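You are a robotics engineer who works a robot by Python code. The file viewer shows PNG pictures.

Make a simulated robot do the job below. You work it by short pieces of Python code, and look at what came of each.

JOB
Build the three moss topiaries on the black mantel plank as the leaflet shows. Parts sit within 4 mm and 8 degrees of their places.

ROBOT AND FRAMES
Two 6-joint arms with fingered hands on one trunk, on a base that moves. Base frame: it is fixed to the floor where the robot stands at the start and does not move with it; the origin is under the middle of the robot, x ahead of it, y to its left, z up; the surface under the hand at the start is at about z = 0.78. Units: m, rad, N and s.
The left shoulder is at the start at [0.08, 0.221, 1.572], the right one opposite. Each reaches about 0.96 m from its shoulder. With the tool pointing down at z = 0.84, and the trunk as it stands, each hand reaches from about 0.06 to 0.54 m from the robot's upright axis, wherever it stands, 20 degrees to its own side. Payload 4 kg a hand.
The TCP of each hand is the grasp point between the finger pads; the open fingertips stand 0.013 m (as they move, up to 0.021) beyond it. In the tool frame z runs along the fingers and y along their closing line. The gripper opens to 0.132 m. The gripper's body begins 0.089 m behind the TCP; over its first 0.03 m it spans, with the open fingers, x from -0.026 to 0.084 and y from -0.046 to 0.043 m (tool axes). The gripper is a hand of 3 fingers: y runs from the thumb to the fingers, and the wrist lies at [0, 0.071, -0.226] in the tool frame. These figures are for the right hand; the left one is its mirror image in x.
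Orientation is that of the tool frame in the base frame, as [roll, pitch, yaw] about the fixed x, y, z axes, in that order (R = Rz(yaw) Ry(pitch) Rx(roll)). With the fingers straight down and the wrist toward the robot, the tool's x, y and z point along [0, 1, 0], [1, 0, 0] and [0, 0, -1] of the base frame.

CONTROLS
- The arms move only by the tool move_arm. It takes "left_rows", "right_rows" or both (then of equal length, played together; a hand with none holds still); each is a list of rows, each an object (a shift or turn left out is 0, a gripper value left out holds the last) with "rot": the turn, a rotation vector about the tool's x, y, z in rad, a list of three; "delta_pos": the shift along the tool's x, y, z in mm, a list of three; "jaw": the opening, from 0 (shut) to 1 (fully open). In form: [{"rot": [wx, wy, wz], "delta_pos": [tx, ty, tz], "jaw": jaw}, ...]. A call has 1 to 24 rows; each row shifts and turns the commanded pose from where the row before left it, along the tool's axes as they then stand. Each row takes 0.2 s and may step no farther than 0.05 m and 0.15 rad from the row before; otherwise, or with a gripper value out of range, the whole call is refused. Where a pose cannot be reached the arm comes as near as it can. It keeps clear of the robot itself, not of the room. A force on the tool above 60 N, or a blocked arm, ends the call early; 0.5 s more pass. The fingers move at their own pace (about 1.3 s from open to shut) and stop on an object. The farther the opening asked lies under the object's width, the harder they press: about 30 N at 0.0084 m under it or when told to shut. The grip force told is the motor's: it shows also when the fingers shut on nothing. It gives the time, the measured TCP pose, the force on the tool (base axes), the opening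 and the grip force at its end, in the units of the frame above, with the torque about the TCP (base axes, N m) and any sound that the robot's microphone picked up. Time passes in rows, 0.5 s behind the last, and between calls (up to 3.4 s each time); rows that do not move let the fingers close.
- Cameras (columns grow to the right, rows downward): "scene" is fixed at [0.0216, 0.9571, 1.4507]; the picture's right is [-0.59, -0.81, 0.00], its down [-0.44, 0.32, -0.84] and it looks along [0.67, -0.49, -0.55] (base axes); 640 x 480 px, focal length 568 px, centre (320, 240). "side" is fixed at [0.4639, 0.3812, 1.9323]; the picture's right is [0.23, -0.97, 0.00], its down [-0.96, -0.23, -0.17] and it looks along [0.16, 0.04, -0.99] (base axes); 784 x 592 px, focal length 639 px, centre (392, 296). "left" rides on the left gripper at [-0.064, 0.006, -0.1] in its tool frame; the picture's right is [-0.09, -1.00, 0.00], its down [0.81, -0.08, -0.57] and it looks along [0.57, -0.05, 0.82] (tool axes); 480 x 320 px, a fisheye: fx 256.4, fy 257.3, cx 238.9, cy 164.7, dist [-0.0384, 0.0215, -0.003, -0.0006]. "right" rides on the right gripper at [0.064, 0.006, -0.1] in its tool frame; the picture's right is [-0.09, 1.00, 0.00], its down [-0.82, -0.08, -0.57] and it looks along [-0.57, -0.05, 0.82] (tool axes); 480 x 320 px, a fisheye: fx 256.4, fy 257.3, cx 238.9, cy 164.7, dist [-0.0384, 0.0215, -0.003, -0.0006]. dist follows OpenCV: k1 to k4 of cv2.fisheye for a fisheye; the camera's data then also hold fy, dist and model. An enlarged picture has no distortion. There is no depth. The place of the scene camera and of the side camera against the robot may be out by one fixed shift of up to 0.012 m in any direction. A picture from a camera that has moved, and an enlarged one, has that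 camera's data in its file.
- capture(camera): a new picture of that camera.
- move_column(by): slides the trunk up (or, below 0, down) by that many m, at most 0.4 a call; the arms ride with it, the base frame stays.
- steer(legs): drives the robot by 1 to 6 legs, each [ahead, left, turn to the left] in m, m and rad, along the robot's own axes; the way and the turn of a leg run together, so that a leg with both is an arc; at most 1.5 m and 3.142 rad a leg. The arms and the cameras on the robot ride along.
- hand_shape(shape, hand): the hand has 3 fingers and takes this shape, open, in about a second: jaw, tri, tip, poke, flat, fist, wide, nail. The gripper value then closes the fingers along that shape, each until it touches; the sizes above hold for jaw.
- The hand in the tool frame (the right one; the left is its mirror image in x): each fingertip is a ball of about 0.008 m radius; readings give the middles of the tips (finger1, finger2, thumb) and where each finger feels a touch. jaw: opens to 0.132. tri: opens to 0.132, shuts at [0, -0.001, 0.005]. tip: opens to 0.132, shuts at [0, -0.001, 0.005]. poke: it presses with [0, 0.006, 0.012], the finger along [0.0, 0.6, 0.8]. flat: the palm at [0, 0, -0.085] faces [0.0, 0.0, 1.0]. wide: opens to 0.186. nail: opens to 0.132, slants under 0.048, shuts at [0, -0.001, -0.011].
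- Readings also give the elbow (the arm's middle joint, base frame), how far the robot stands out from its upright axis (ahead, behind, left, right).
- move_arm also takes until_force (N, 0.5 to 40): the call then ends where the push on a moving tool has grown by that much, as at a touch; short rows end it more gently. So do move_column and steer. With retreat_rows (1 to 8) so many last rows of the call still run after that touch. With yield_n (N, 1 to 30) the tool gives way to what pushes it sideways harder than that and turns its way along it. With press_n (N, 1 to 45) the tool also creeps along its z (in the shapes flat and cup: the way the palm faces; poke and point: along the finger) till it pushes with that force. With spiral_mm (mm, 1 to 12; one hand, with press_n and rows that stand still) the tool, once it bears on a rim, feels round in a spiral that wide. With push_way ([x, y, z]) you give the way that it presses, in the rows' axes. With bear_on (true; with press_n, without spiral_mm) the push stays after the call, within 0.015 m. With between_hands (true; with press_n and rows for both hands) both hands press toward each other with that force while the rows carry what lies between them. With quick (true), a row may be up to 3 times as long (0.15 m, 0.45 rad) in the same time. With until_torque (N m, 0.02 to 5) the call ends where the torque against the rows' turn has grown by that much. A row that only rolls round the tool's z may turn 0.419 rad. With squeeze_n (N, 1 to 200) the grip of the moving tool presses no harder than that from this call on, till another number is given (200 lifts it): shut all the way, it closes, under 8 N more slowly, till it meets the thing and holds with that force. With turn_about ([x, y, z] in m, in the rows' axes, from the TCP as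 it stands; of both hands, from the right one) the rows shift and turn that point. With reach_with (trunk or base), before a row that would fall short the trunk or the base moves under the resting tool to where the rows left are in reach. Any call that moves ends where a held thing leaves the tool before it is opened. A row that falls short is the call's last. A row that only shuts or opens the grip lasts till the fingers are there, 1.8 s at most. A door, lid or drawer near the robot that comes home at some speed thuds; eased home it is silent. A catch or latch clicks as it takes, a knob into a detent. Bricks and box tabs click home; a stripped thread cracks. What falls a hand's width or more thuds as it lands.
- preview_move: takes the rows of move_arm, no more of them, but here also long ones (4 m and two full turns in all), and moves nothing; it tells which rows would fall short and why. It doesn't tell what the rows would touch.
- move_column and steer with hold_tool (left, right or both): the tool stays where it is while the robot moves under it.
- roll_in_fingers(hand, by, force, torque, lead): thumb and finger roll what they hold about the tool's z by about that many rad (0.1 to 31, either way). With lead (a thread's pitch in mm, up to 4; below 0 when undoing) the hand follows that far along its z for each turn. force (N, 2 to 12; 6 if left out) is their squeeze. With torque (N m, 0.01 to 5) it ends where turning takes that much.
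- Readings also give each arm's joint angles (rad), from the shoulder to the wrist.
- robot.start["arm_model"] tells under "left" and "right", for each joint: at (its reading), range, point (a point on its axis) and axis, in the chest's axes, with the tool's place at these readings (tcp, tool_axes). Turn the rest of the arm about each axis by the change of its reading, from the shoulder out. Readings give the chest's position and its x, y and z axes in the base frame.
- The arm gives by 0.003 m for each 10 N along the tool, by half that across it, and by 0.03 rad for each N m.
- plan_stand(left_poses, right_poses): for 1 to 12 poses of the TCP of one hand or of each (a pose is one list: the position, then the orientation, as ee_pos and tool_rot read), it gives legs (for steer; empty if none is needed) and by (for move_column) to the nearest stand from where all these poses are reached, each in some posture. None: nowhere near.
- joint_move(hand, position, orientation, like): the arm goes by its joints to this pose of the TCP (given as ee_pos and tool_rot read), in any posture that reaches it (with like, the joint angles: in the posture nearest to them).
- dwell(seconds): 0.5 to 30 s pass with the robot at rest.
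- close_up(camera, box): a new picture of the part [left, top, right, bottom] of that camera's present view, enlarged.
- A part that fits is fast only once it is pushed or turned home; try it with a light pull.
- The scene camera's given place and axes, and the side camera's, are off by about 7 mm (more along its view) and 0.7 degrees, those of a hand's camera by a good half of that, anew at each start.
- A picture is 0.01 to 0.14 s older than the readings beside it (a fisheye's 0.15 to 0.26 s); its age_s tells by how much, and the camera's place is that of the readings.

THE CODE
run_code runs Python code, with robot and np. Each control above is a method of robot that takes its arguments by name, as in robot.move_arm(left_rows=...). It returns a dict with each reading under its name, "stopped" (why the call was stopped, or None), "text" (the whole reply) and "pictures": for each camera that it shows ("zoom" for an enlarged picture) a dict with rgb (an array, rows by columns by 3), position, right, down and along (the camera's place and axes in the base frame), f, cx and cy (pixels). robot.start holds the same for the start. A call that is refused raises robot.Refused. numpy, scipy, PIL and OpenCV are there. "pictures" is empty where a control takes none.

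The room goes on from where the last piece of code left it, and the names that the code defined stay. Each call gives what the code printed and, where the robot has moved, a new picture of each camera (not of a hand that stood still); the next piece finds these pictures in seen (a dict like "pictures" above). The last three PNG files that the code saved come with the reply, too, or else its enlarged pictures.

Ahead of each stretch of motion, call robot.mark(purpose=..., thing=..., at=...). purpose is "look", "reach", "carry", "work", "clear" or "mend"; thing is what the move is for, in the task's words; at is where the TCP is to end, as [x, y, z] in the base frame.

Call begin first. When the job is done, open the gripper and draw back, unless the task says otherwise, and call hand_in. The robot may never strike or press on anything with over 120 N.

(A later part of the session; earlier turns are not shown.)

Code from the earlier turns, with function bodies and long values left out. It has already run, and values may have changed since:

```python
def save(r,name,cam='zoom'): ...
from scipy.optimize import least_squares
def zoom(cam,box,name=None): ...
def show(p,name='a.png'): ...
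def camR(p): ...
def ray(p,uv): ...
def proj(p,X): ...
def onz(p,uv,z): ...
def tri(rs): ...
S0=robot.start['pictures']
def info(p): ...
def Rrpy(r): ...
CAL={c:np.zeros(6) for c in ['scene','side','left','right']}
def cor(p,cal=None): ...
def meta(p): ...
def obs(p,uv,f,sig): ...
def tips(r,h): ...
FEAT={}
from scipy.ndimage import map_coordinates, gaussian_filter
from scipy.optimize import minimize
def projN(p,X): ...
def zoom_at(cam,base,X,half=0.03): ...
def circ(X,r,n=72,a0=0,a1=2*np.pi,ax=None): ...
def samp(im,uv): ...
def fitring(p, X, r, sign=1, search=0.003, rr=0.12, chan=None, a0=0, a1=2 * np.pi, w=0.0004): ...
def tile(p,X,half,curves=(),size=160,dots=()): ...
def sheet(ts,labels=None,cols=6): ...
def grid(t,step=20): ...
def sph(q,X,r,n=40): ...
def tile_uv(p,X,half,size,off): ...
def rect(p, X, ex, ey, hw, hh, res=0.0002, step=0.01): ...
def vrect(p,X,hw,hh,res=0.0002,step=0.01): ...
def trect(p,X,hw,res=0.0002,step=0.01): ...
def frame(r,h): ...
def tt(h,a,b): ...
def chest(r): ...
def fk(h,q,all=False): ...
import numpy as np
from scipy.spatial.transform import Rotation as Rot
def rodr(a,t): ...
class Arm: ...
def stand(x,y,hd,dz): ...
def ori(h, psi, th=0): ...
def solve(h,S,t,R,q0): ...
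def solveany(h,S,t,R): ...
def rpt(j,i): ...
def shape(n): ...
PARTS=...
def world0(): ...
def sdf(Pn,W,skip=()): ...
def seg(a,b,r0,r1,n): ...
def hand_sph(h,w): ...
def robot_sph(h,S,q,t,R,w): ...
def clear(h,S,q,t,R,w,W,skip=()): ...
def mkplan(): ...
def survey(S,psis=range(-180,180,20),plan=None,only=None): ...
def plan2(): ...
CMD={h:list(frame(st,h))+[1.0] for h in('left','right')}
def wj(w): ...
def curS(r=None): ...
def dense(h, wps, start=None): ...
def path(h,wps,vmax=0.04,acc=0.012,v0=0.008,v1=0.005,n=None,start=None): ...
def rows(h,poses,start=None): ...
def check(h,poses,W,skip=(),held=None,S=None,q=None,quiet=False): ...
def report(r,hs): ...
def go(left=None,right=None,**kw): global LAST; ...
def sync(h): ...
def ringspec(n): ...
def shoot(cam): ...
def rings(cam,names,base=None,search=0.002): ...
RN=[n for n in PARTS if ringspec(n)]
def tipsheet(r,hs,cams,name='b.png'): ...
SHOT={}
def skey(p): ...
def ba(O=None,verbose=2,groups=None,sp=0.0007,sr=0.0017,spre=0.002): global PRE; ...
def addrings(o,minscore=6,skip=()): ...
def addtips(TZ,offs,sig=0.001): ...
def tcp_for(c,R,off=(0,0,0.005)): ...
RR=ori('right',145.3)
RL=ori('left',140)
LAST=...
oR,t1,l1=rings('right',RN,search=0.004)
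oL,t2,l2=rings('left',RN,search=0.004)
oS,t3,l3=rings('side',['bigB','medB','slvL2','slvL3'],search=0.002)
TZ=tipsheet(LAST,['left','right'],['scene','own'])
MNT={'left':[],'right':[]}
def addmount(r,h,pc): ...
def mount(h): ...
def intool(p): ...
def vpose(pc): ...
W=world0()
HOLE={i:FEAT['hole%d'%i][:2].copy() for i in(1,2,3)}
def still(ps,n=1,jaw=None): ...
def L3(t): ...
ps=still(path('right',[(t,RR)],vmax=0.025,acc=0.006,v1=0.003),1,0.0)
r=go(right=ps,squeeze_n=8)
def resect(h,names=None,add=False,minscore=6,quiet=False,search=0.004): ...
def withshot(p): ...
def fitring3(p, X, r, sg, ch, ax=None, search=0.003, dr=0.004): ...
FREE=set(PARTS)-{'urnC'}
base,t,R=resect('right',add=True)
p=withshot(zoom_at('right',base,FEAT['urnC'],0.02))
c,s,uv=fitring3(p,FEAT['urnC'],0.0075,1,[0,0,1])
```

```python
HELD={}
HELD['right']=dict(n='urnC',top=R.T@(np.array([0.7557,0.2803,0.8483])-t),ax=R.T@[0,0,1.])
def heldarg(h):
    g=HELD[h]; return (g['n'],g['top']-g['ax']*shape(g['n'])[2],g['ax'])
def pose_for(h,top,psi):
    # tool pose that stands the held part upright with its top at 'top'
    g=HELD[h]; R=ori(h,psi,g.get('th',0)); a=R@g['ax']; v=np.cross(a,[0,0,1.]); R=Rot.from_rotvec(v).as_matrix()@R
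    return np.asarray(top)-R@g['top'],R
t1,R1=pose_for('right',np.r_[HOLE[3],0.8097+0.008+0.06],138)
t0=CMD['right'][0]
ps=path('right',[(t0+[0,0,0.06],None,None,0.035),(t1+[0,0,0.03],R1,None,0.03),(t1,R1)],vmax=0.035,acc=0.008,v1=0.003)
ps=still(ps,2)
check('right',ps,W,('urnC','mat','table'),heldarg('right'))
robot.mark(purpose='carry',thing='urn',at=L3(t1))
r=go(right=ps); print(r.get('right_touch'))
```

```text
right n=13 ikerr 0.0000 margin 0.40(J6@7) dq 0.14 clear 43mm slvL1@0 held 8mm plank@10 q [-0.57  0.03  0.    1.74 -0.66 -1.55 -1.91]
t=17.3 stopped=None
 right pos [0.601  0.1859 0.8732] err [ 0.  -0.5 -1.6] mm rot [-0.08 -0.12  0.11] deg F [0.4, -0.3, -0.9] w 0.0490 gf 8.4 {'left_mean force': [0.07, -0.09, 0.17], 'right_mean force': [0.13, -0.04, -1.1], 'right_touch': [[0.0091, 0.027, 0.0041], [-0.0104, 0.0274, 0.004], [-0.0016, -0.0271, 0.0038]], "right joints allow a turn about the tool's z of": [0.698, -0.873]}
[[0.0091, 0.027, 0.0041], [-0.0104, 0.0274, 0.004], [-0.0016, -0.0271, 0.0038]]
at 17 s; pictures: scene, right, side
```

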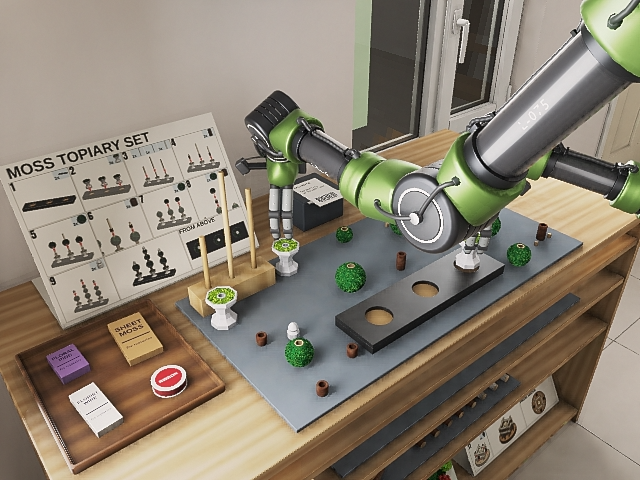

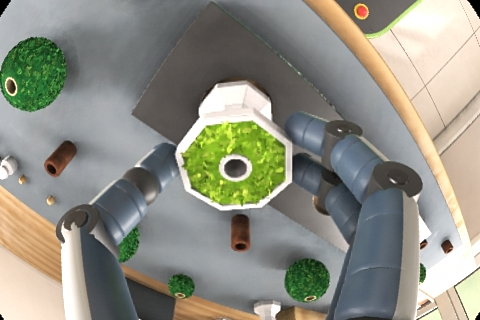

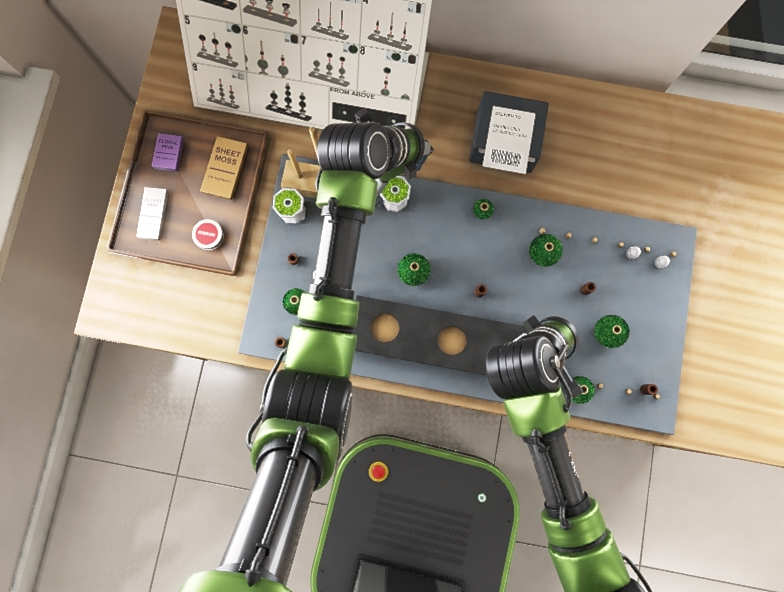

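```python
def octo(c,r,ang,n=6):
    a=np.radians(ang+22.5+45*np.arange(9)); V=np.stack([np.cos(a),np.sin(a),0*a],1)*r+c
    return np.vstack([np.linspace(V[i],V[i+1],n,endpoint=False) for i in range(8)])
def held_top(h,base,t,R,z=None):
    g=HELD[h]; X=t+R@g['top']; p=withshot(zoom_at(h,base,X,0.02)); r0,sg,ch=ringspec(g['n'])
    c,s,uv=fitring3(p,X,r0,sg,ch,ax=R@g['ax']); c2=onz(cor(p),uv,X[2])
    print('held top',c,'score %.1f'%s,'on z',c2,'in tool',R.T@(c-t),R.T@(c2-t)); return c,c2
def urnview(h,i,ang=3):
    base,t,R=resect(h,add=True); c,c2=held_top(h,base,t,R); c=0.5*(c+c2); print('offset from hole mm',(c[:2]-HOLE[i])*1000,'gap',c[2]-0.06-0.8097)
    cur=[octo(c-[0,0,0.06],0.024,ang),octo(c,0.028,ang),circ(np.r_[HOLE[i],0.8097],0.0253,90)]
    X=c-[0,0,0.04]
    show(np.hstack([tile(zoom_at('scene',S0['scene'],X,0.05),X,0.05,cur,560),tile(withshot(zoom_at(h,base,X,0.06)),X,0.055,cur,560)]),'a.png')
    return c
c=urnview('right',3)
```

```text
right resect ['slvL1', 'slvL2', 'slvB', 'slvC'] cost 9.7 corr [ 1.3 -3.2 -0.2] tcp [0.6001 0.1851 0.8727] vs cmd [-0.9 -1.3 -2.1] [-0.05  0.03  0.17]
held top [0.6007 0.1868 0.8765] score 11.7 on z [0.6012 0.1873 0.8756] in tool [-0.0017  0.0008 -0.0039] [-0.0024  0.0007 -0.0029]
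offset from hole mm [-0.7676 -0.672 ] gap 0.0063556331160120605
at 17 s; pictures: a.png
```

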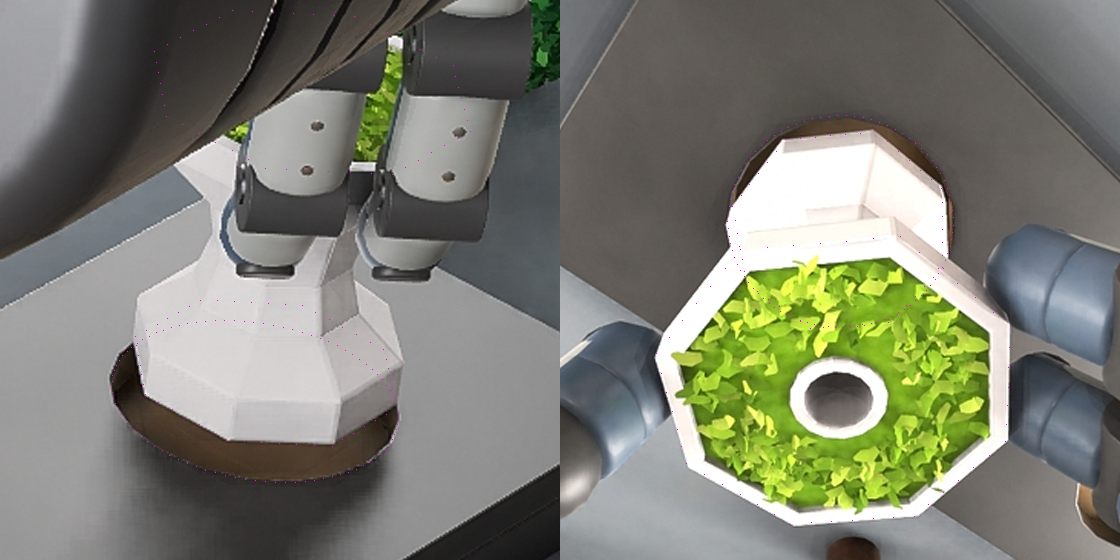

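```python
def lower(h,dxy,depth,slow=0.002,over=0.002,step=0.0007,vmax=0.005,lat=0.004,R=None):
    t0,R0,j=CMD[h]; R=R0 if R is None else R; a=t0+np.r_[dxy,0]
    ps=path(h,[(a-[0,0,min(lat,(depth-slow)*0.5)],R,None,0.002),(a-[0,0,depth-slow],R)],vmax=vmax,acc=0.0015,v0=0.002,v1=0.001)
    for k in range(1,int(round((slow+over)/step))+1): ps.append((a-[0,0,depth-slow+k*step],R,j))
    return ps
ps=lower('right',HOLE[3]-c[:2],c[2]-0.06-0.8017); print(len(ps))
robot.mark(purpose='carry',thing='urn',at=L3(ps[-1][0]))
r=go(right=ps,until_force=2.5); print(r['text'][:400])
```

```text
11
t=20.3 stopped=stopped in row 11 (right hand): the force on the tool changed by as much as was asked; the commanded pose now lies on the row's line, as far along as the tool got
 right pos [0.6004 0.187  0.8598] err [-1.3 -0.1  1.6] mm rot [-0.08 -0.12  0.11] deg F [0.3, -0.1, 0.3] w 0.0489 gf 7.9 {'right_touch': [[0.0085, 0.027, 0.0036], [-0.0097, 0.0263, 0.0032], [-0.0009, -0.0276, 0.0041]], "right joints allow a turn about the tool's z of": [0.698, -1.047], 'stopped in row 11 (right hand)': "the force on the tool changed by as much as was asked; the commanded pose now lies on the row's line, as far along as the tool got"}
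clock: 20.3
left_ee_pos: [0.8258, 0.4656, 0.9047]
left_tool_rot: [-3.141, 0.004, -2.267]
left_ft_force: [-0.1, 0.0, 0.3]
left_torque: [-0.01, -0.01, 0.03]
left_grip_width: 0.071
left_grip_force: 0.0
left_shape: jaw
left_fingertips: [[-0.0125, 0.044, 0.0054], [0.0118, 0.0436, 0.0048], [0.0003, -0.0443, 0.0039]]
left_joint angles: [0.084, 0.478, 0.0, 1.22, 0.501, -1.204, 2.299]
left_elbow: [0.4266,
at 20 s; pictures: scene, right, side
```

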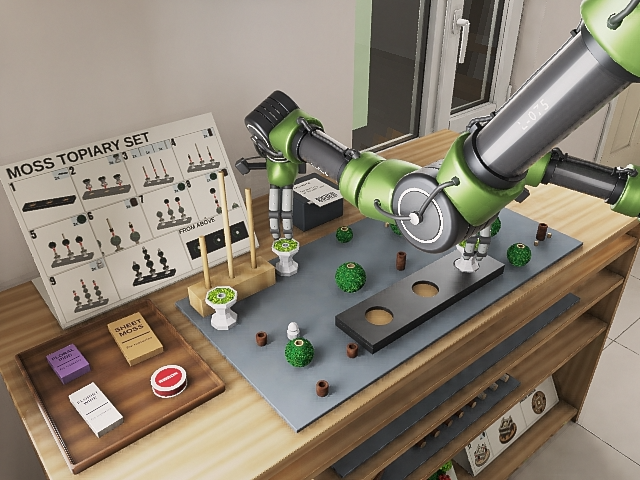

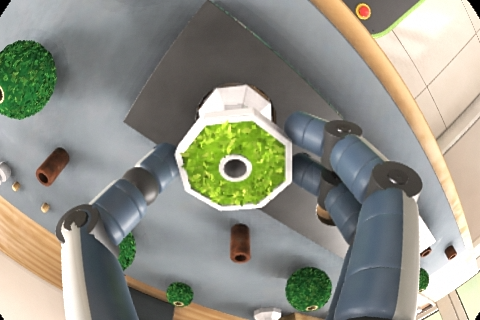

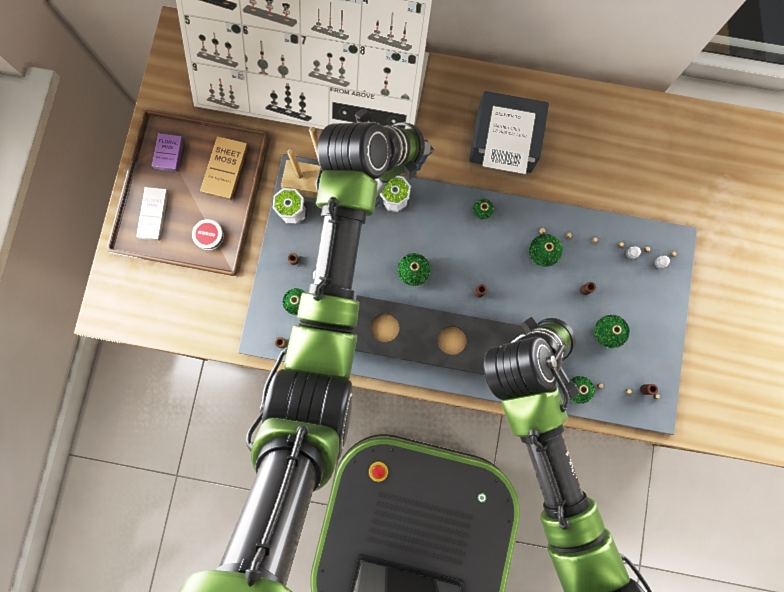

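```python
CMD['right'][0][2]=LAST['right_ee_pos'][2]
c=urnview('right',3)
```

```text
right resect ['slvL1', 'slvL2', 'bigA', 'slvB', 'slvC', 'small'] cost 3.0 corr [ 0.7 -1.3  0.5] tcp [0.6    0.1858 0.8587] vs cmd [-1.8 -1.2 -1.1] [-0.02 -0.02  0.18]
held top [0.6007 0.1872 0.8631] score 11.7 on z [0.6015 0.1879 0.8616] in tool [-0.0015  0.0004 -0.0044] [-0.0026  0.0002 -0.0029]
offset from hole mm [-0.594  -0.2296] gap -0.007332688525246822
at 20 s; pictures: a.png
```

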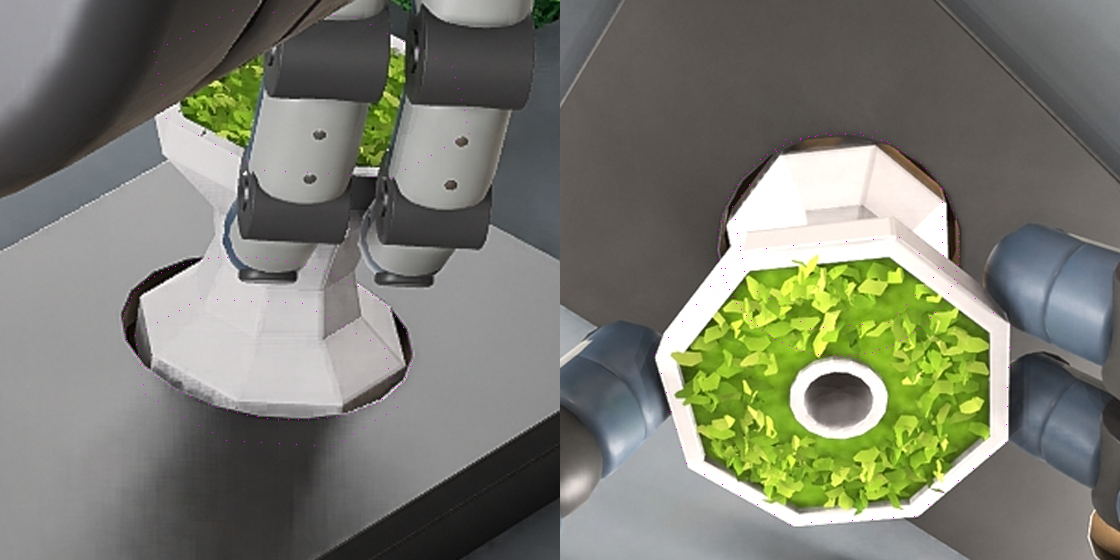

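```python
W['urnC']=np.r_[c[:2],0.8017]; FEAT['urn3']=np.r_[c[:2],0.8617]
t0,R0,_=CMD['right']
Rg=ori('right',130,29); tg=tcp_for(FEAT['slvL3']-[0,0,0.0134],Rg,(0,0.002,0.0047))
ps=[(t0,R0,wj(0.068))]
ps+=path('right',[(t0+[0,0,0.05],None,None,0.03),(tg+[0,0,0.075],Rg,wj(0.036),0.03),(tg+[0,0,0.05],Rg)],start=ps[-1])
check('right',ps,W)
robot.mark(purpose='clear',thing='urn',at=L3(ps[-1][0]))
r=go(right=ps)
```

```text
right n=12 ikerr 0.0000 margin 0.42(J6@2) dq 0.17 clear 7mm urnC@0  q [ 0.33 -0.32  0.    1.96 -0.02 -0.81 -2.4 ]
t=24.1 stopped=None
 right pos [ 0.5911 -0.0471  0.8664] err [-1.2 -1.1  2.3] mm rot [-0.13  0.35 -0.07] deg F [0.0, 0.5, 0.7] w 0.0351 gf 0.1 {"right joints allow a turn about the tool's z of": [1.745, -0.175]}
at 24 s; pictures: scene, right, side
```

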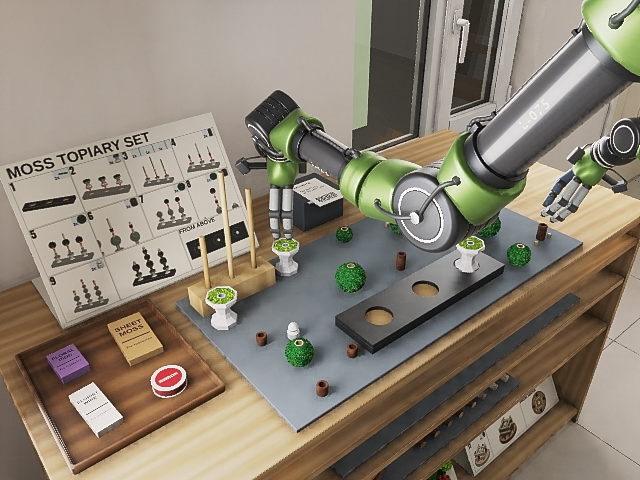

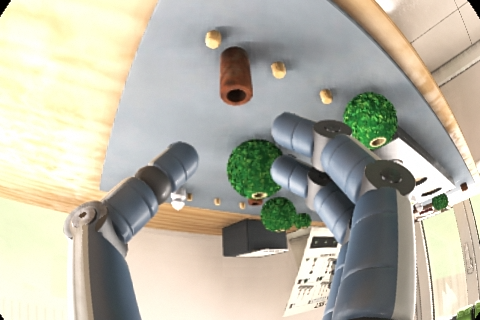

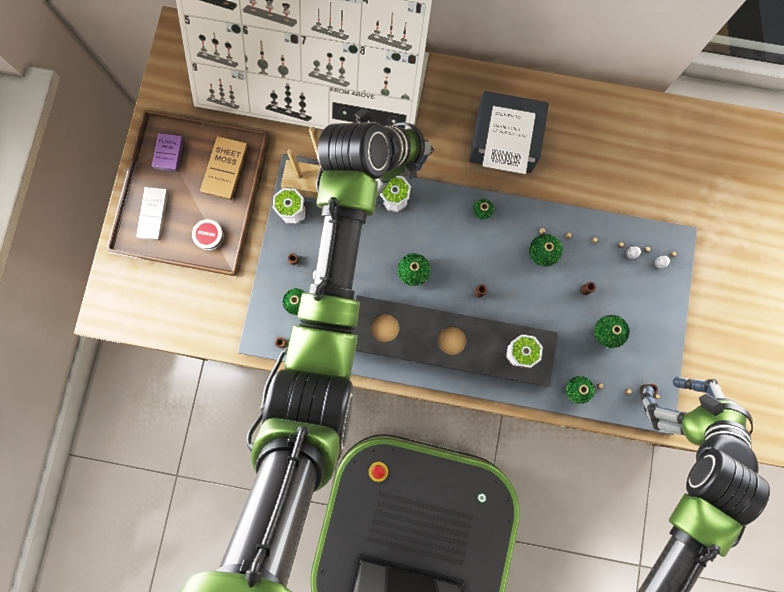

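```python
CMD['left'][0]=np.array([0.8256,0.4658,0.9047])
t=tcp_for(FEAT['urnB']-[0,0,0.0035],RL,(0,-0.0003,0.0047))
ps=still(path('left',[(t,RL)],vmax=0.025,acc=0.006,v1=0.003),1,0.0)
check('left',ps[:-1],W,('urnB',))
robot.mark(purpose='reach',thing='urn',at=L3(t))
r=go(left=ps,squeeze_n=8); print('right now',r['right_ee_pos'])
FREE-={'urnB'}
base,t,R=resect('left',add=True)
HELD['left']=dict(n='urnB',top=R.T@(FEAT['urnB']-t),ax=R.T@[0,0,1.]); c,c2=held_top('left',base,t,R); print(FEAT['urnB'])
```

```text
left n=6 ikerr 0.0000 margin 0.73(J7@0) dq 0.05 clear 9mm rack@4  q [ 0.09  0.51  0.    1.    0.55 -1.05  2.19]
t=27.6 stopped=None
 left pos [0.827  0.4675 0.8504] err [0.8 0.3 0.8] mm rot [ 0.23 -0.08  0.11] deg F [0.2, -0.5, 0.3] w 0.0501 gf 7.8 {'left_mean force': [0.17, 0.0, -0.09], 'left_touch': [[-0.0096, 0.0275, 0.0047], [0.0101, 0.0266, 0.005], [-0.0009, -0.0267, 0.0042]], 'right_mean force': [-0.05, -0.23, -0.03], "left joints allow a turn about the tool's z of": [0.873, -0.524]}
right now [0.5913, -0.0469, 0.8664]
left resect ['bigA'] cost 3.5 corr [-1.7 -1.3  0.1] tcp [0.8256 0.4674 0.8494] vs cmd [-0.6  0.2 -0.1] [ 0.31 -0.09  0.09]
held top [0.8252 0.4685 0.8492] score 10.2 on z [0.8249 0.4681 0.8484] in tool [-0.0006  0.001   0.0003] [-0.0002  0.001   0.0011]
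[0.8264 0.467  0.8484]
at 28 s; pictures: scene, left, side, 274_zoom.png, 275_zoom.png, 276_zoom.png
```

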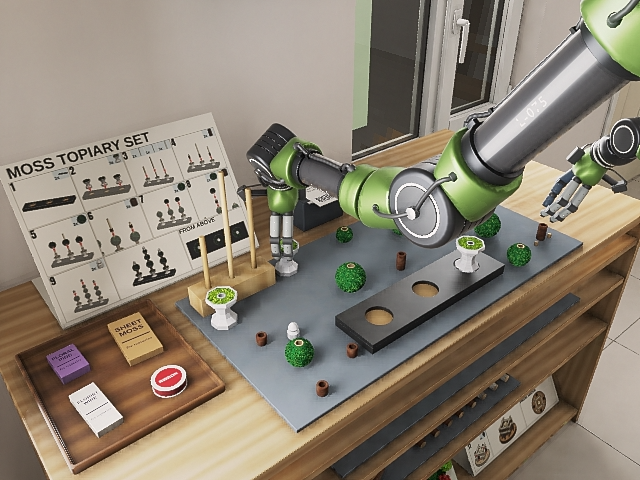

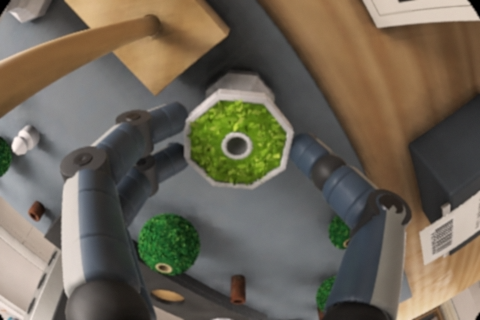

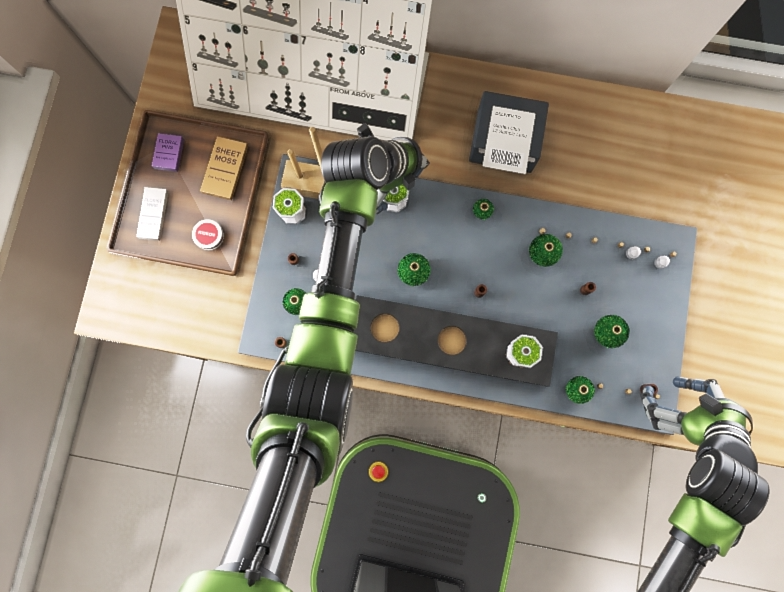

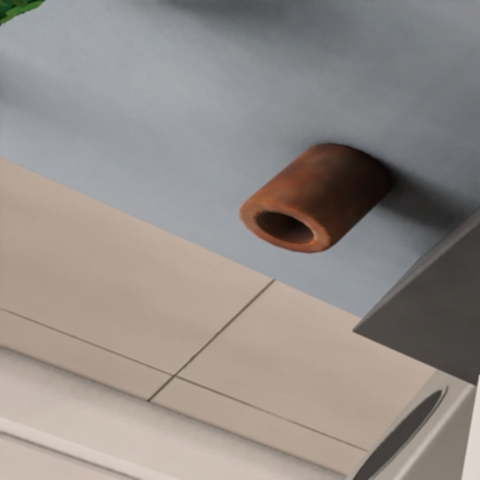

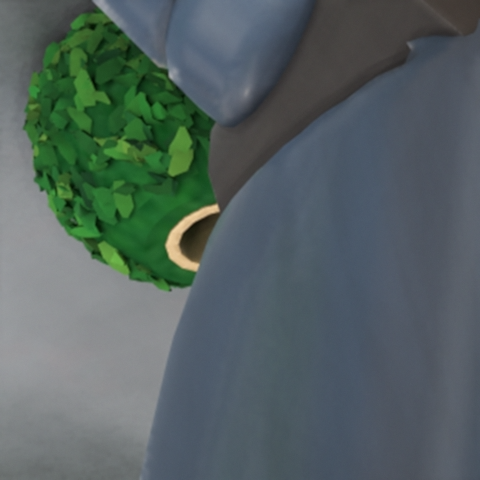

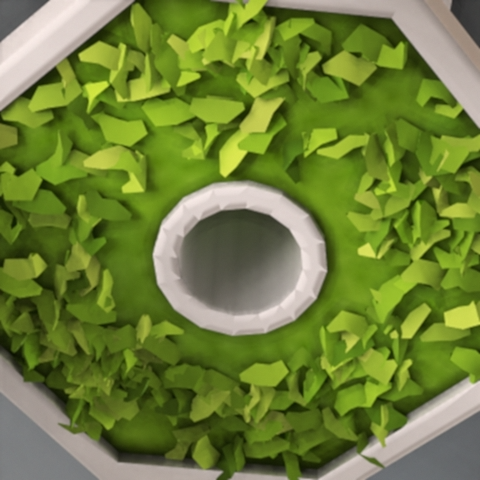

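```python
HELD['left']['top']=np.array([-0.0003,0.001,0.001])
t1,R1=pose_for('left',np.r_[HOLE[2],0.8097+0.008+0.06],138)
t0=CMD['left'][0]
ps=path('left',[(t0+[0,-0.004,0.078],None,None,0.04),(t1+[0,0,0.04],R1,None,0.035),(t1,R1)],vmax=0.04,acc=0.008,v1=0.003)
ps=still(ps,2)
check('left',ps,W,('urnB','mat','table','plank','rack'),heldarg('left'))
robot.mark(purpose='carry',thing='urn',at=L3(t1))
r=go(left=ps); c=urnview('left',2)
```

```text
left n=16 ikerr 0.0000 margin 0.28(J7@11) dq 0.14 clear 18mm dL@0 held 20mm bigA@6 q [-0.33 -0.1   0.    1.89  0.27 -1.15  2.71]
t=30.9 stopped=None
 left pos [0.5969 0.3071 0.8797] err [1.1 0.2 1. ] mm rot [ 0.01 -0.06 -0.01] deg F [0.1, 0.1, -1.1] w 0.0498 gf 8.0 {'left_mean force': [0.06, 0.01, -1.31], 'left_touch': [[-0.0096, 0.027, 0.0044], [0.0098, 0.027, 0.0048], [-0.0011, -0.0273, 0.0042]], 'right_mean force': [0.08, 0.05, -0.02], "left joints allow a turn about the tool's z of": [1.396, -0.175]}
left resect ['slvL1', 'bigC', 'medB'] cost 0.4 corr [-0.3 -0.4 -0.1] tcp [0.5956 0.3072 0.8801] vs cmd [-0.3  0.3  1.4] [ 0.11 -0.05  0.01]
held top [0.5951 0.3084 0.88  ] score 11.2 on z [0.5947 0.3079 0.8791] in tool [-0.0005  0.0011  0.0001] [0.     0.0011 0.001 ]
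offset from hole mm [-0.3993  0.3552] gap 0.009854938464973206
at 31 s; pictures: scene, left, side, a.png
```

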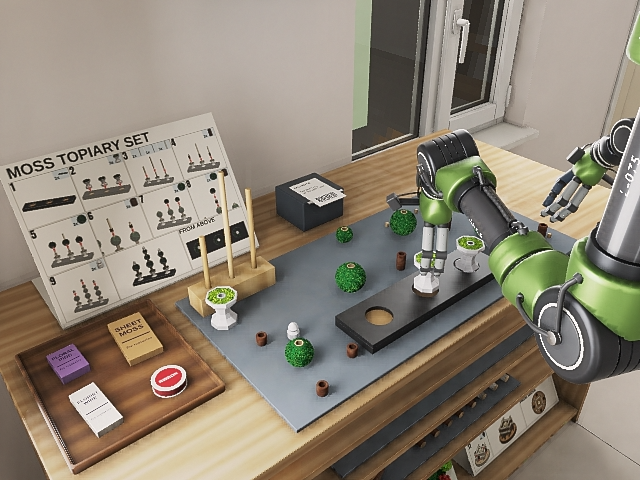

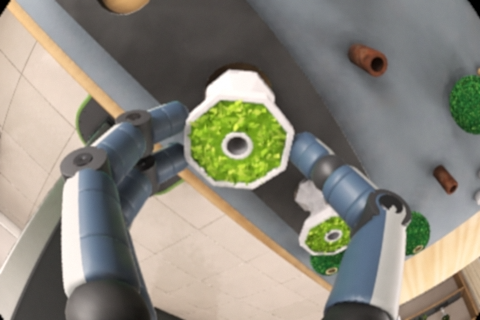

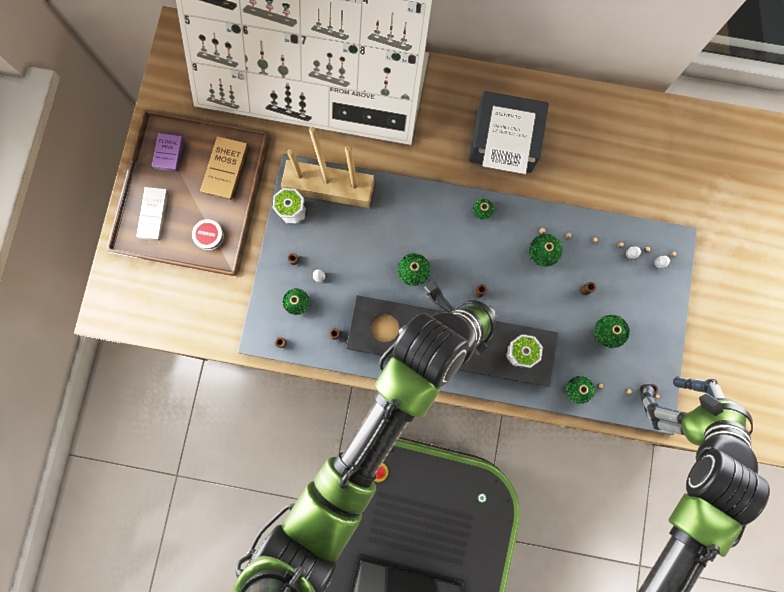

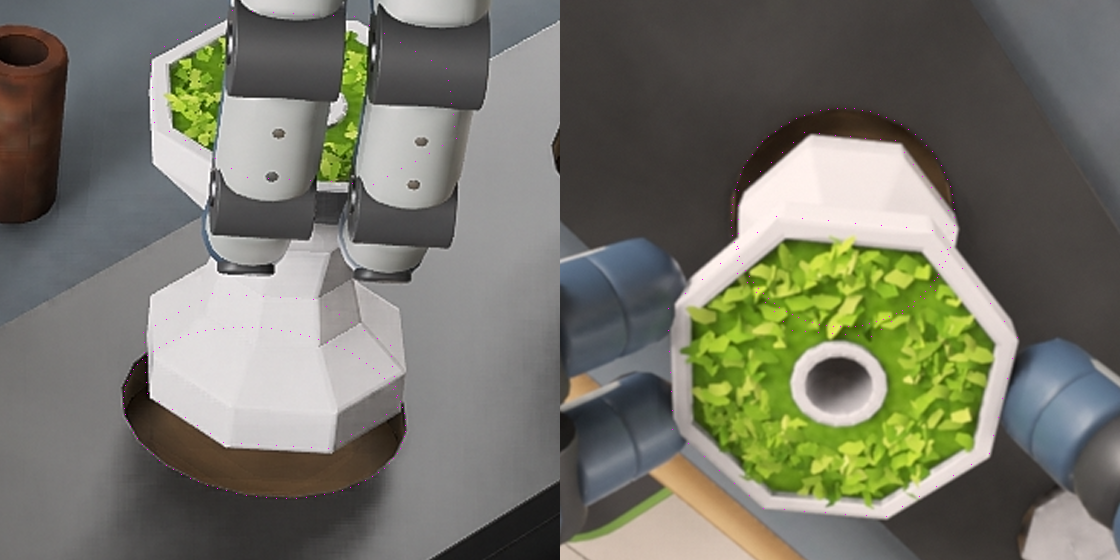

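```python
def resync(h,ps,r):
    # after a stop the command lies on the path where the tool got
    if r['stopped']:
        m=np.array(r[h+'_ee_pos']); Pz=np.array([p[0] for p in ps]); o=np.argsort(Pz[:,2])
        z=np.clip(m[2],Pz[:,2].min(),Pz[:,2].max()); CMD[h][0]=np.array([np.interp(z,Pz[o,2],Pz[o,0]),np.interp(z,Pz[o,2],Pz[o,1]),z])
ps=lower('left',HOLE[2]-c[:2],c[2]-0.06-0.8017); print(len(ps))
robot.mark(purpose='carry',thing='urn',at=L3(ps[-1][0]))
r=go(left=ps,until_force=2.5); resync('left',ps,r); c=urnview('left',2)
```

```text
11
t=33.1 stopped=stopped in row 9 (left hand): the force on the tool changed by as much as was asked; the commanded pose now lies on the row's line, as far along as the tool got
 left pos [0.5963 0.3063 0.864 ] err [ 0.1 -0.3  5.4] mm rot [ 0.05 -0.02 -0.01] deg F [-0.2, -0.6, 0.9] w 0.0498 gf 8.0 {'left_touch': [[-0.0102, 0.0267, 0.0054], [0.0107, 0.0272, 0.0045], [-0.0005, -0.0277, 0.0041]], "left joints allow a turn about the tool's z of": [1.571, -0.175], 'stopped in row 9 (left hand)': "the force on the tool changed by as much as was asked; the commanded pose now lies on the row's line, as far along as the tool got"}
left resect ['bigC'] cost 0.4 corr [ 0.5 -0.1 -0.4] tcp [0.5957 0.3064 0.864 ] vs cmd [-0.5 -0.1 -0. ] [0.12 0.01 0.03]
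held top [0.595  0.3076 0.8641] score 11.5 on z [0.5946 0.3071 0.863 ] in tool [-0.0004  0.0013 -0.0001] [0.0002 0.0012 0.001 ]
offset from hole mm [-0.4786 -0.4514] gap -0.006185685108264338
at 33 s; pictures: scene, left, side, a.png
```

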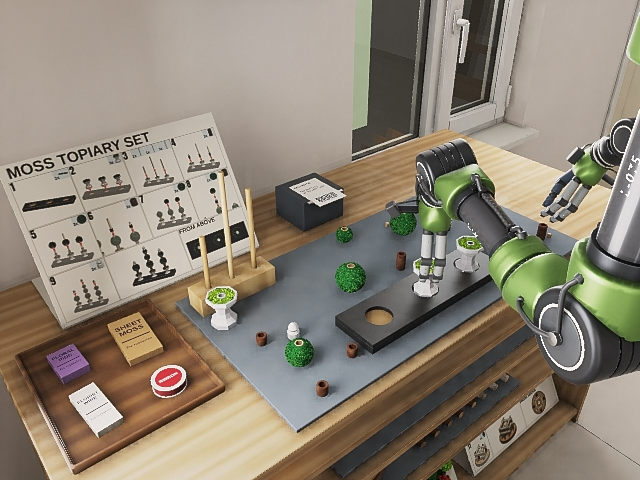

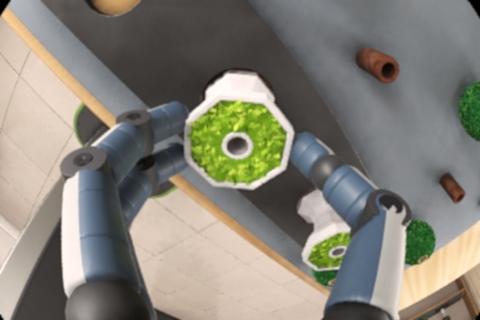

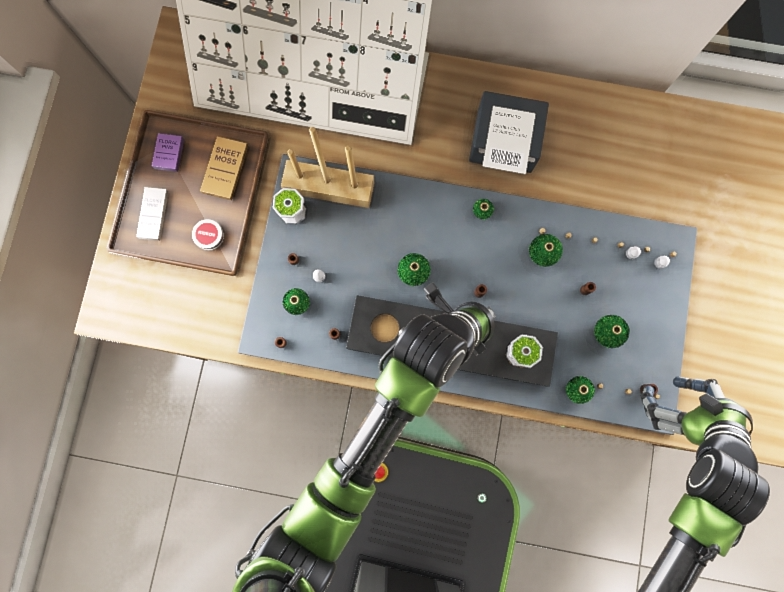

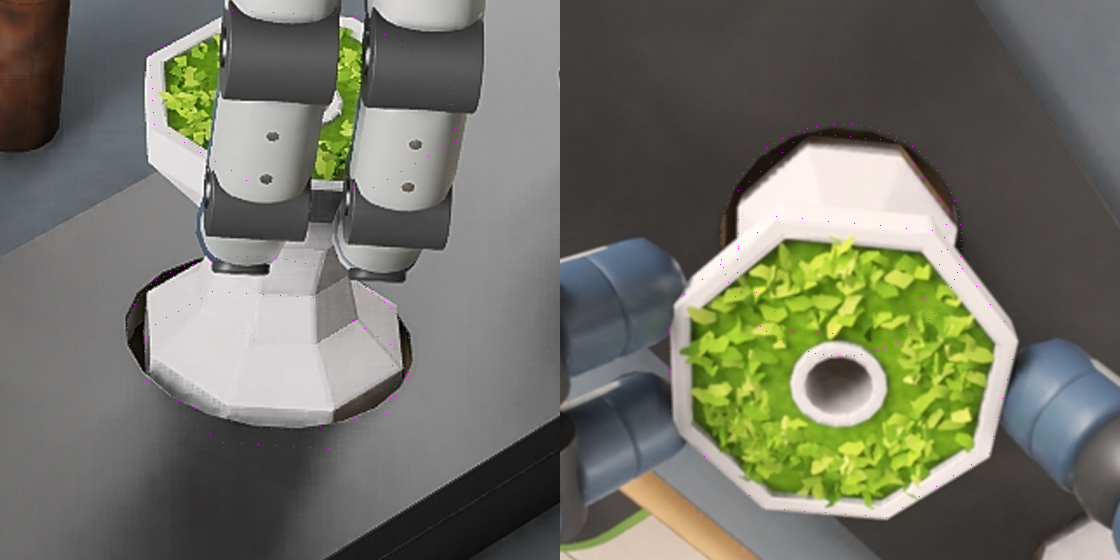

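```python
W['urnB']=np.r_[c[:2],0.8027]
t0,R0,_=CMD['left']
RA=ori('left',99.5); tg=tcp_for(FEAT['urnA']-[0,0,0.0045],RA,(0,-0.0003,0.0047))
ps=[(t0,R0,wj(0.07))]
ps+=path('left',[(t0+[0,0,0.05],None,None,0.03),(tg+[0,0,0.06],RA,None,0.035),(tg,RA)],start=ps[-1],vmax=0.045,v1=0.003)
check('left',ps[3:],W,('urnA',))
ps=still(ps,1,0.0)
robot.mark(purpose='reach',thing='urn',at=L3(tg))
r=go(left=ps,squeeze_n=8)
FREE-={'urnA'}
base,t,R=resect('left',add=True)
HELD['left']=dict(n='urnA',top=R.T@(FEAT['urnA']-t),ax=R.T@[0,0,1.]); c,c2=held_top('left',base,t,R); print(FEAT['urnA'])
def locate(n,X,cams=('scene','side'),kind=None,search=0.003,name='a.png',add=True):
    r0,sg,ch=ringspec(kind or n); rs=[];ts=[];O=[]
    for cm in cams:
        base=S0[cm] if cm in('scene','side') else shoot(cm)
        p=zoom_at(cm,base,X,0.02); Xf,rf,s,uv=fitring(withshot(p),X,r0,sg,search=search,rr=0.02,chan=ch); ts.append(tile(withshot(p),Xf,0.014,[circ(Xf,rf,40)],dots=[Xf]))
        print(' ',cm,Xf,'dia %.1f score %.1f'%(rf*2000,s))
        if s>5: rs.append(ray(cor(withshot(p)),uv)); O.append((p,uv))
    if len(rs)>1:
        X,e=tri(rs); print(n,X,np.round(e,4)); FEAT[n]=X
        if add:
            for p,uv in O: obs(p,uv,n,0.0003)
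    if name: show(sheet(ts,None,len(ts)),name)
    return X
locate('urn3',FEAT['urn3']+[0,0,0.001]); locate('urn2',np.r_[HOLE[2],0.863])
```

```text
left n=12 ikerr 0.0000 margin 0.23(J6@7) dq 0.19 clear 5mm dL@6  q [ 0.45  0.64  0.    0.77  0.67 -1.62  1.26]
t=39.1 stopped=None
 left pos [0.7604 0.6451 0.8477] err [ 1.3  0.4 -0.8] mm rot [-0.09 -0.02 -0.07] deg F [0.1, 0.6, -0.1] w 0.0498 gf 8.0 {'left_mean force': [-0.11, 0.06, -0.16], 'left_touch': [[-0.0105, 0.0242, 0.0053], [0.0108, 0.0243, 0.0052], [-0.0009, -0.0303, 0.0033]], 'right_mean force': [0.16, 0.12, 0.01], "left joints allow a turn about the tool's z of": [0.524, -1.571]}
left resect ['bigA', 'slvA', 'slvB', 'slvC', 'medA'] cost 2.3 corr [-0.5 -0.   1.1] tcp [0.7597 0.647  0.8478] vs cmd [ 0.6  2.3 -0.7] [-0.16 -0.1  -0.13]
held top [0.7591 0.6444 0.8486] score 9.5 on z [0.759  0.6444 0.8483] in tool [ 0.001  -0.0024 -0.0008] [ 0.0011 -0.0024 -0.0005]
[0.7591 0.6444 0.8483]
  scene [0.6006 0.1882 0.8627] dia 15.2 score 7.8
  side [0.6008 0.1878 0.8627] dia 15.1 score 10.7
urn3 [0.6008 0.1878 0.8625] [0. 0.]
  scene [0.5948 0.3077 0.863 ] dia 15.2 score 8.2
  side [0.5953 0.307  0.863 ] dia 15.1 score 10.7
urn2 [0.5954 0.307  0.8624] [0. 0.]
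at 39 s; pictures: scene, left, side, a.png
```

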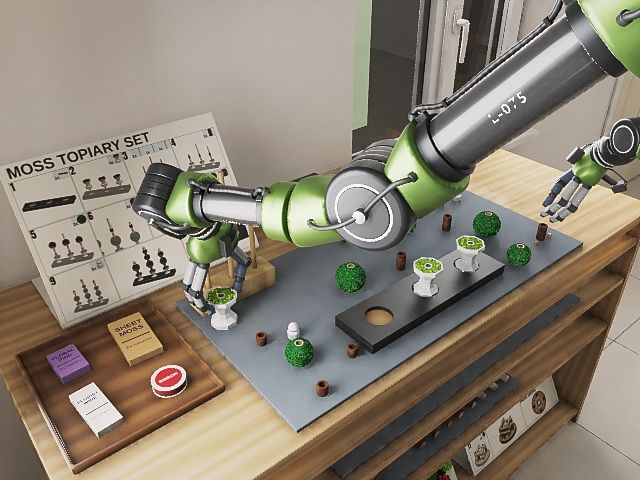

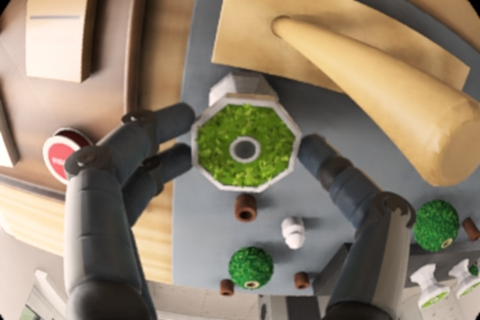

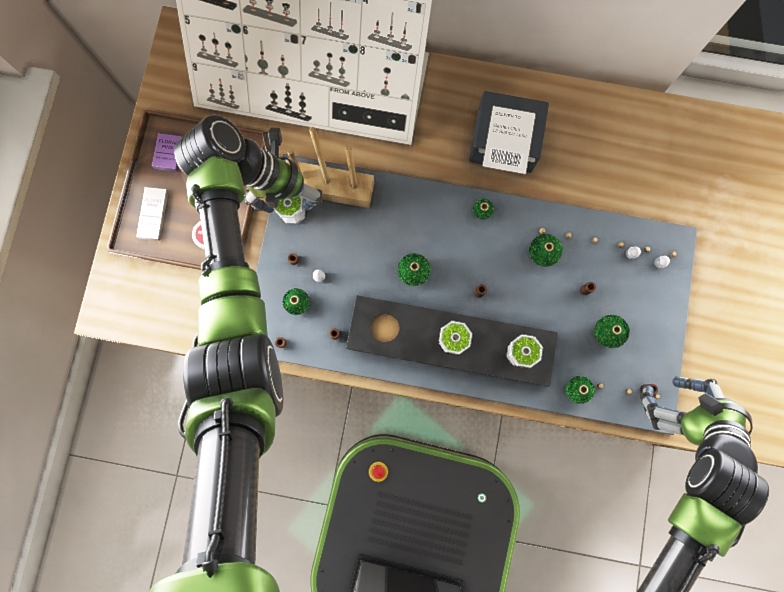

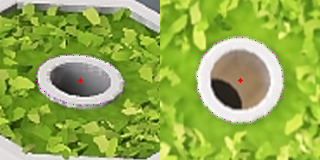

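```python
ZU=0.8625
W['urnB']=FEAT['urn2']-[0,0,0.06]; W['urnC']=FEAT['urn3']-[0,0,0.06]
HELD['left']['top']=np.array([0.001,-0.002,-0.0006])
t1,R1=pose_for('left',np.r_[HOLE[1],0.8097+0.008+0.06],93)
t0=CMD['left'][0]
ps=path('left',[(t0+[-0.015,0.0,0.06],None,None,0.03),(t1+[0,0,0.03],R1,None,0.03),(t1,R1)],vmax=0.04,acc=0.008,v1=0.003)
ps=still(ps,2)
q=check('left',ps,W,('urnA','mat','table','plank','rack'),heldarg('left'))
ts=[]
for n in['dS','dL','dM']:
    p=zoom_at('side',S0['side'],FEAT[n]); ts.append(tile(p,FEAT[n],0.012,[circ(FEAT[n],0.005,30)],200,dots=[FEAT[n]]))
show(sheet(ts,None,3),'a.png')
```

```text
left n=15 ikerr 0.0000 margin 0.12(J6@6) dq 0.15 clear 20mm dL@4 held 30mm dS@0 q [ 0.1  -0.03  0.    1.81  0.72 -1.76  1.68]
at 39 s; pictures: a.png
```

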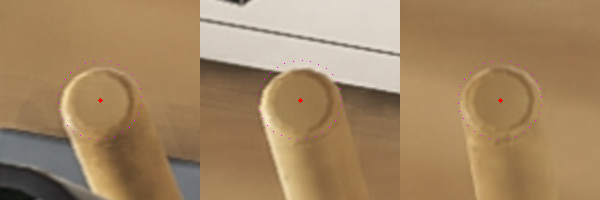

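```python
robot.mark(purpose='carry',thing='urn',at=L3(t1))
RN+=['urn2','urn3']; FREE|={'urn2','urn3'}
r=go(left=ps); c=urnview('left',1)
```

```text
t=42.2 stopped=None
 left pos [0.5887 0.4299 0.8774] err [-1.   0.1  0.3] mm rot [-0.16  0.12 -0.1 ] deg F [0.6, 0.0, -0.5] w 0.0492 gf 7.8 {'left_mean force': [0.41, 0.0, -0.95], 'left_touch': [[-0.0105, 0.0245, 0.0044], [0.0088, 0.024, 0.0057], [0.0001, -0.0296, 0.0046]], 'right_mean force': [-0.04, -0.27, 0.05], "left joints allow a turn about the tool's z of": [0.349, -1.222]}
left resect ['slvB', 'medA', 'urn2'] cost 1.9 corr [-0.   0.9 -0.5] tcp [0.5887 0.4304 0.8782] vs cmd [-1.   0.5  1.1] [-0.14  0.02 -0.05]
held top [0.5888 0.4282 0.8793] score 10.2 on z [0.5884 0.4282 0.8788] in tool [ 0.0001 -0.0021 -0.0011] [ 0.0004 -0.0022 -0.0006]
offset from hole mm [-0.2581  0.4224] gap 0.009328410320205927
at 42 s; pictures: scene, left, side, a.png
```

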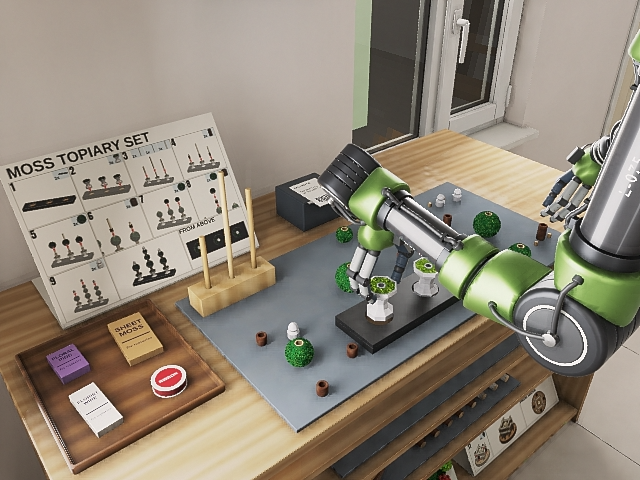

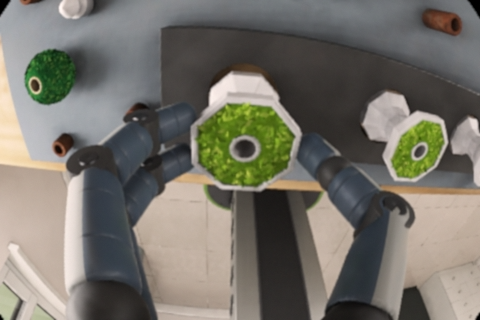

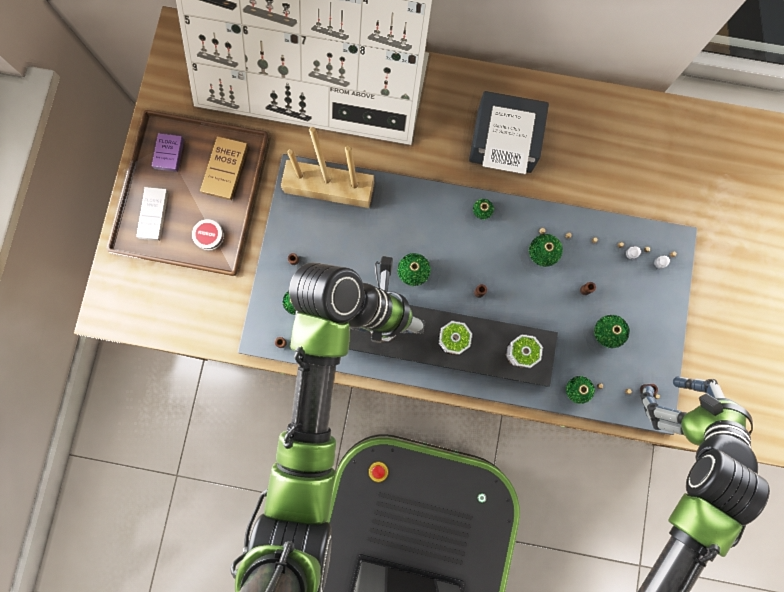

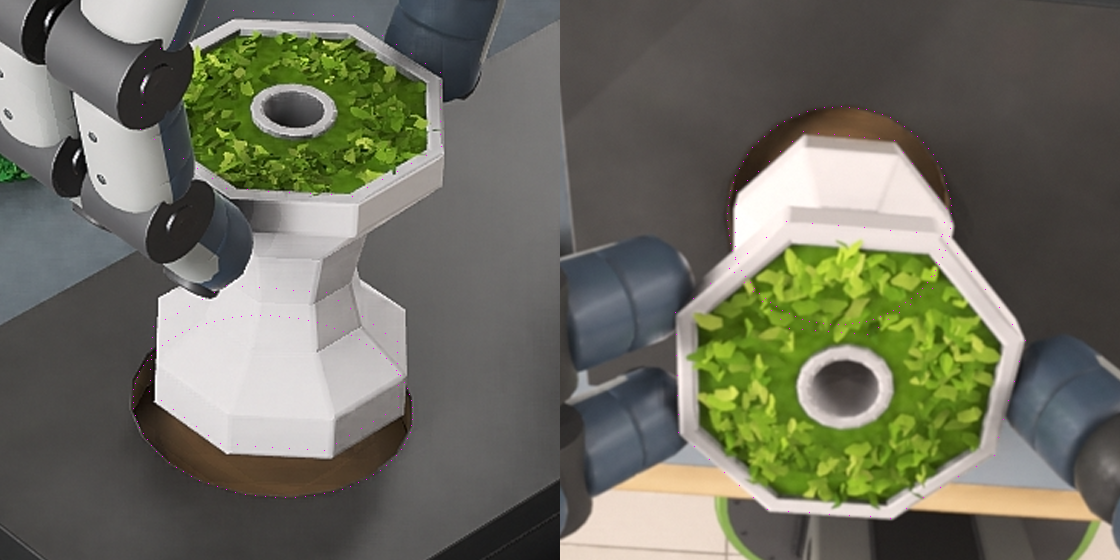

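```python
ps=lower('left',HOLE[1]-c[:2],c[2]-ZU); print(len(ps))
robot.mark(purpose='carry',thing='urn',at=L3(ps[-1][0]))
r=go(left=ps,until_force=2.5); resync('left',ps,r); c=urnview('left',1)
t,R=frame(LAST,'right'); print(LAST['right_fingertips'])
p=zoom('right',[40,60,440,320]); p1=rect(p,t+R@[0.012,0,-0.03],R[:,1],R[:,2],0.07,0.05,0.00025,0.01); p2=rect(p,t+R@[0,0,-0.03],R[:,1],R[:,2],0.07,0.05,0.00025,0.01)
show(np.hstack([p2[:,:280],p1[:,280:]]),'b.png')
```

```text
11
t=44.8 stopped=stopped in row 10 (left hand): the force on the tool changed by as much as was asked; the commanded pose now lies on the row's line, as far along as the tool got
 left pos [0.5898 0.4304 0.8631] err [-0.2  1.   4.7] mm rot [-0.16  0.12 -0.1 ] deg F [-1.0, -0.3, 0.4] w 0.0487 gf 7.9 {'left_touch': [[-0.0116, 0.0241, 0.0055], [0.0095, 0.0236, 0.0051], [-0.0001, -0.0294, 0.0036]], "left joints allow a turn about the tool's z of": [0.349, -1.222], 'stopped in row 10 (left hand)': "the force on the tool changed by as much as was asked; the commanded pose now lies on the row's line, as far along as the tool got"}
left resect ['slvB', 'medA', 'urn2'] cost 1.1 corr [ 0.2 -0.9 -0. ] tcp [0.5899 0.4301 0.8621] vs cmd [-0.1  0.7 -1. ] [-0.12  0.05 -0.13]
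held top [0.5897 0.4279 0.8631] score 10.1 on z [0.5894 0.4278 0.8627] in tool [ 0.0003 -0.0022 -0.001 ] [ 0.0006 -0.0023 -0.0006]
offset from hole mm [0.6835 0.0628] gap -0.006828387640865574
[[0.0123, 0.0266, 0.0051], [-0.012, 0.0262, 0.0054], [-0.0002, -0.0263, 0.0045]]
at 45 s; pictures: scene, left, side, a.png, b.png
```

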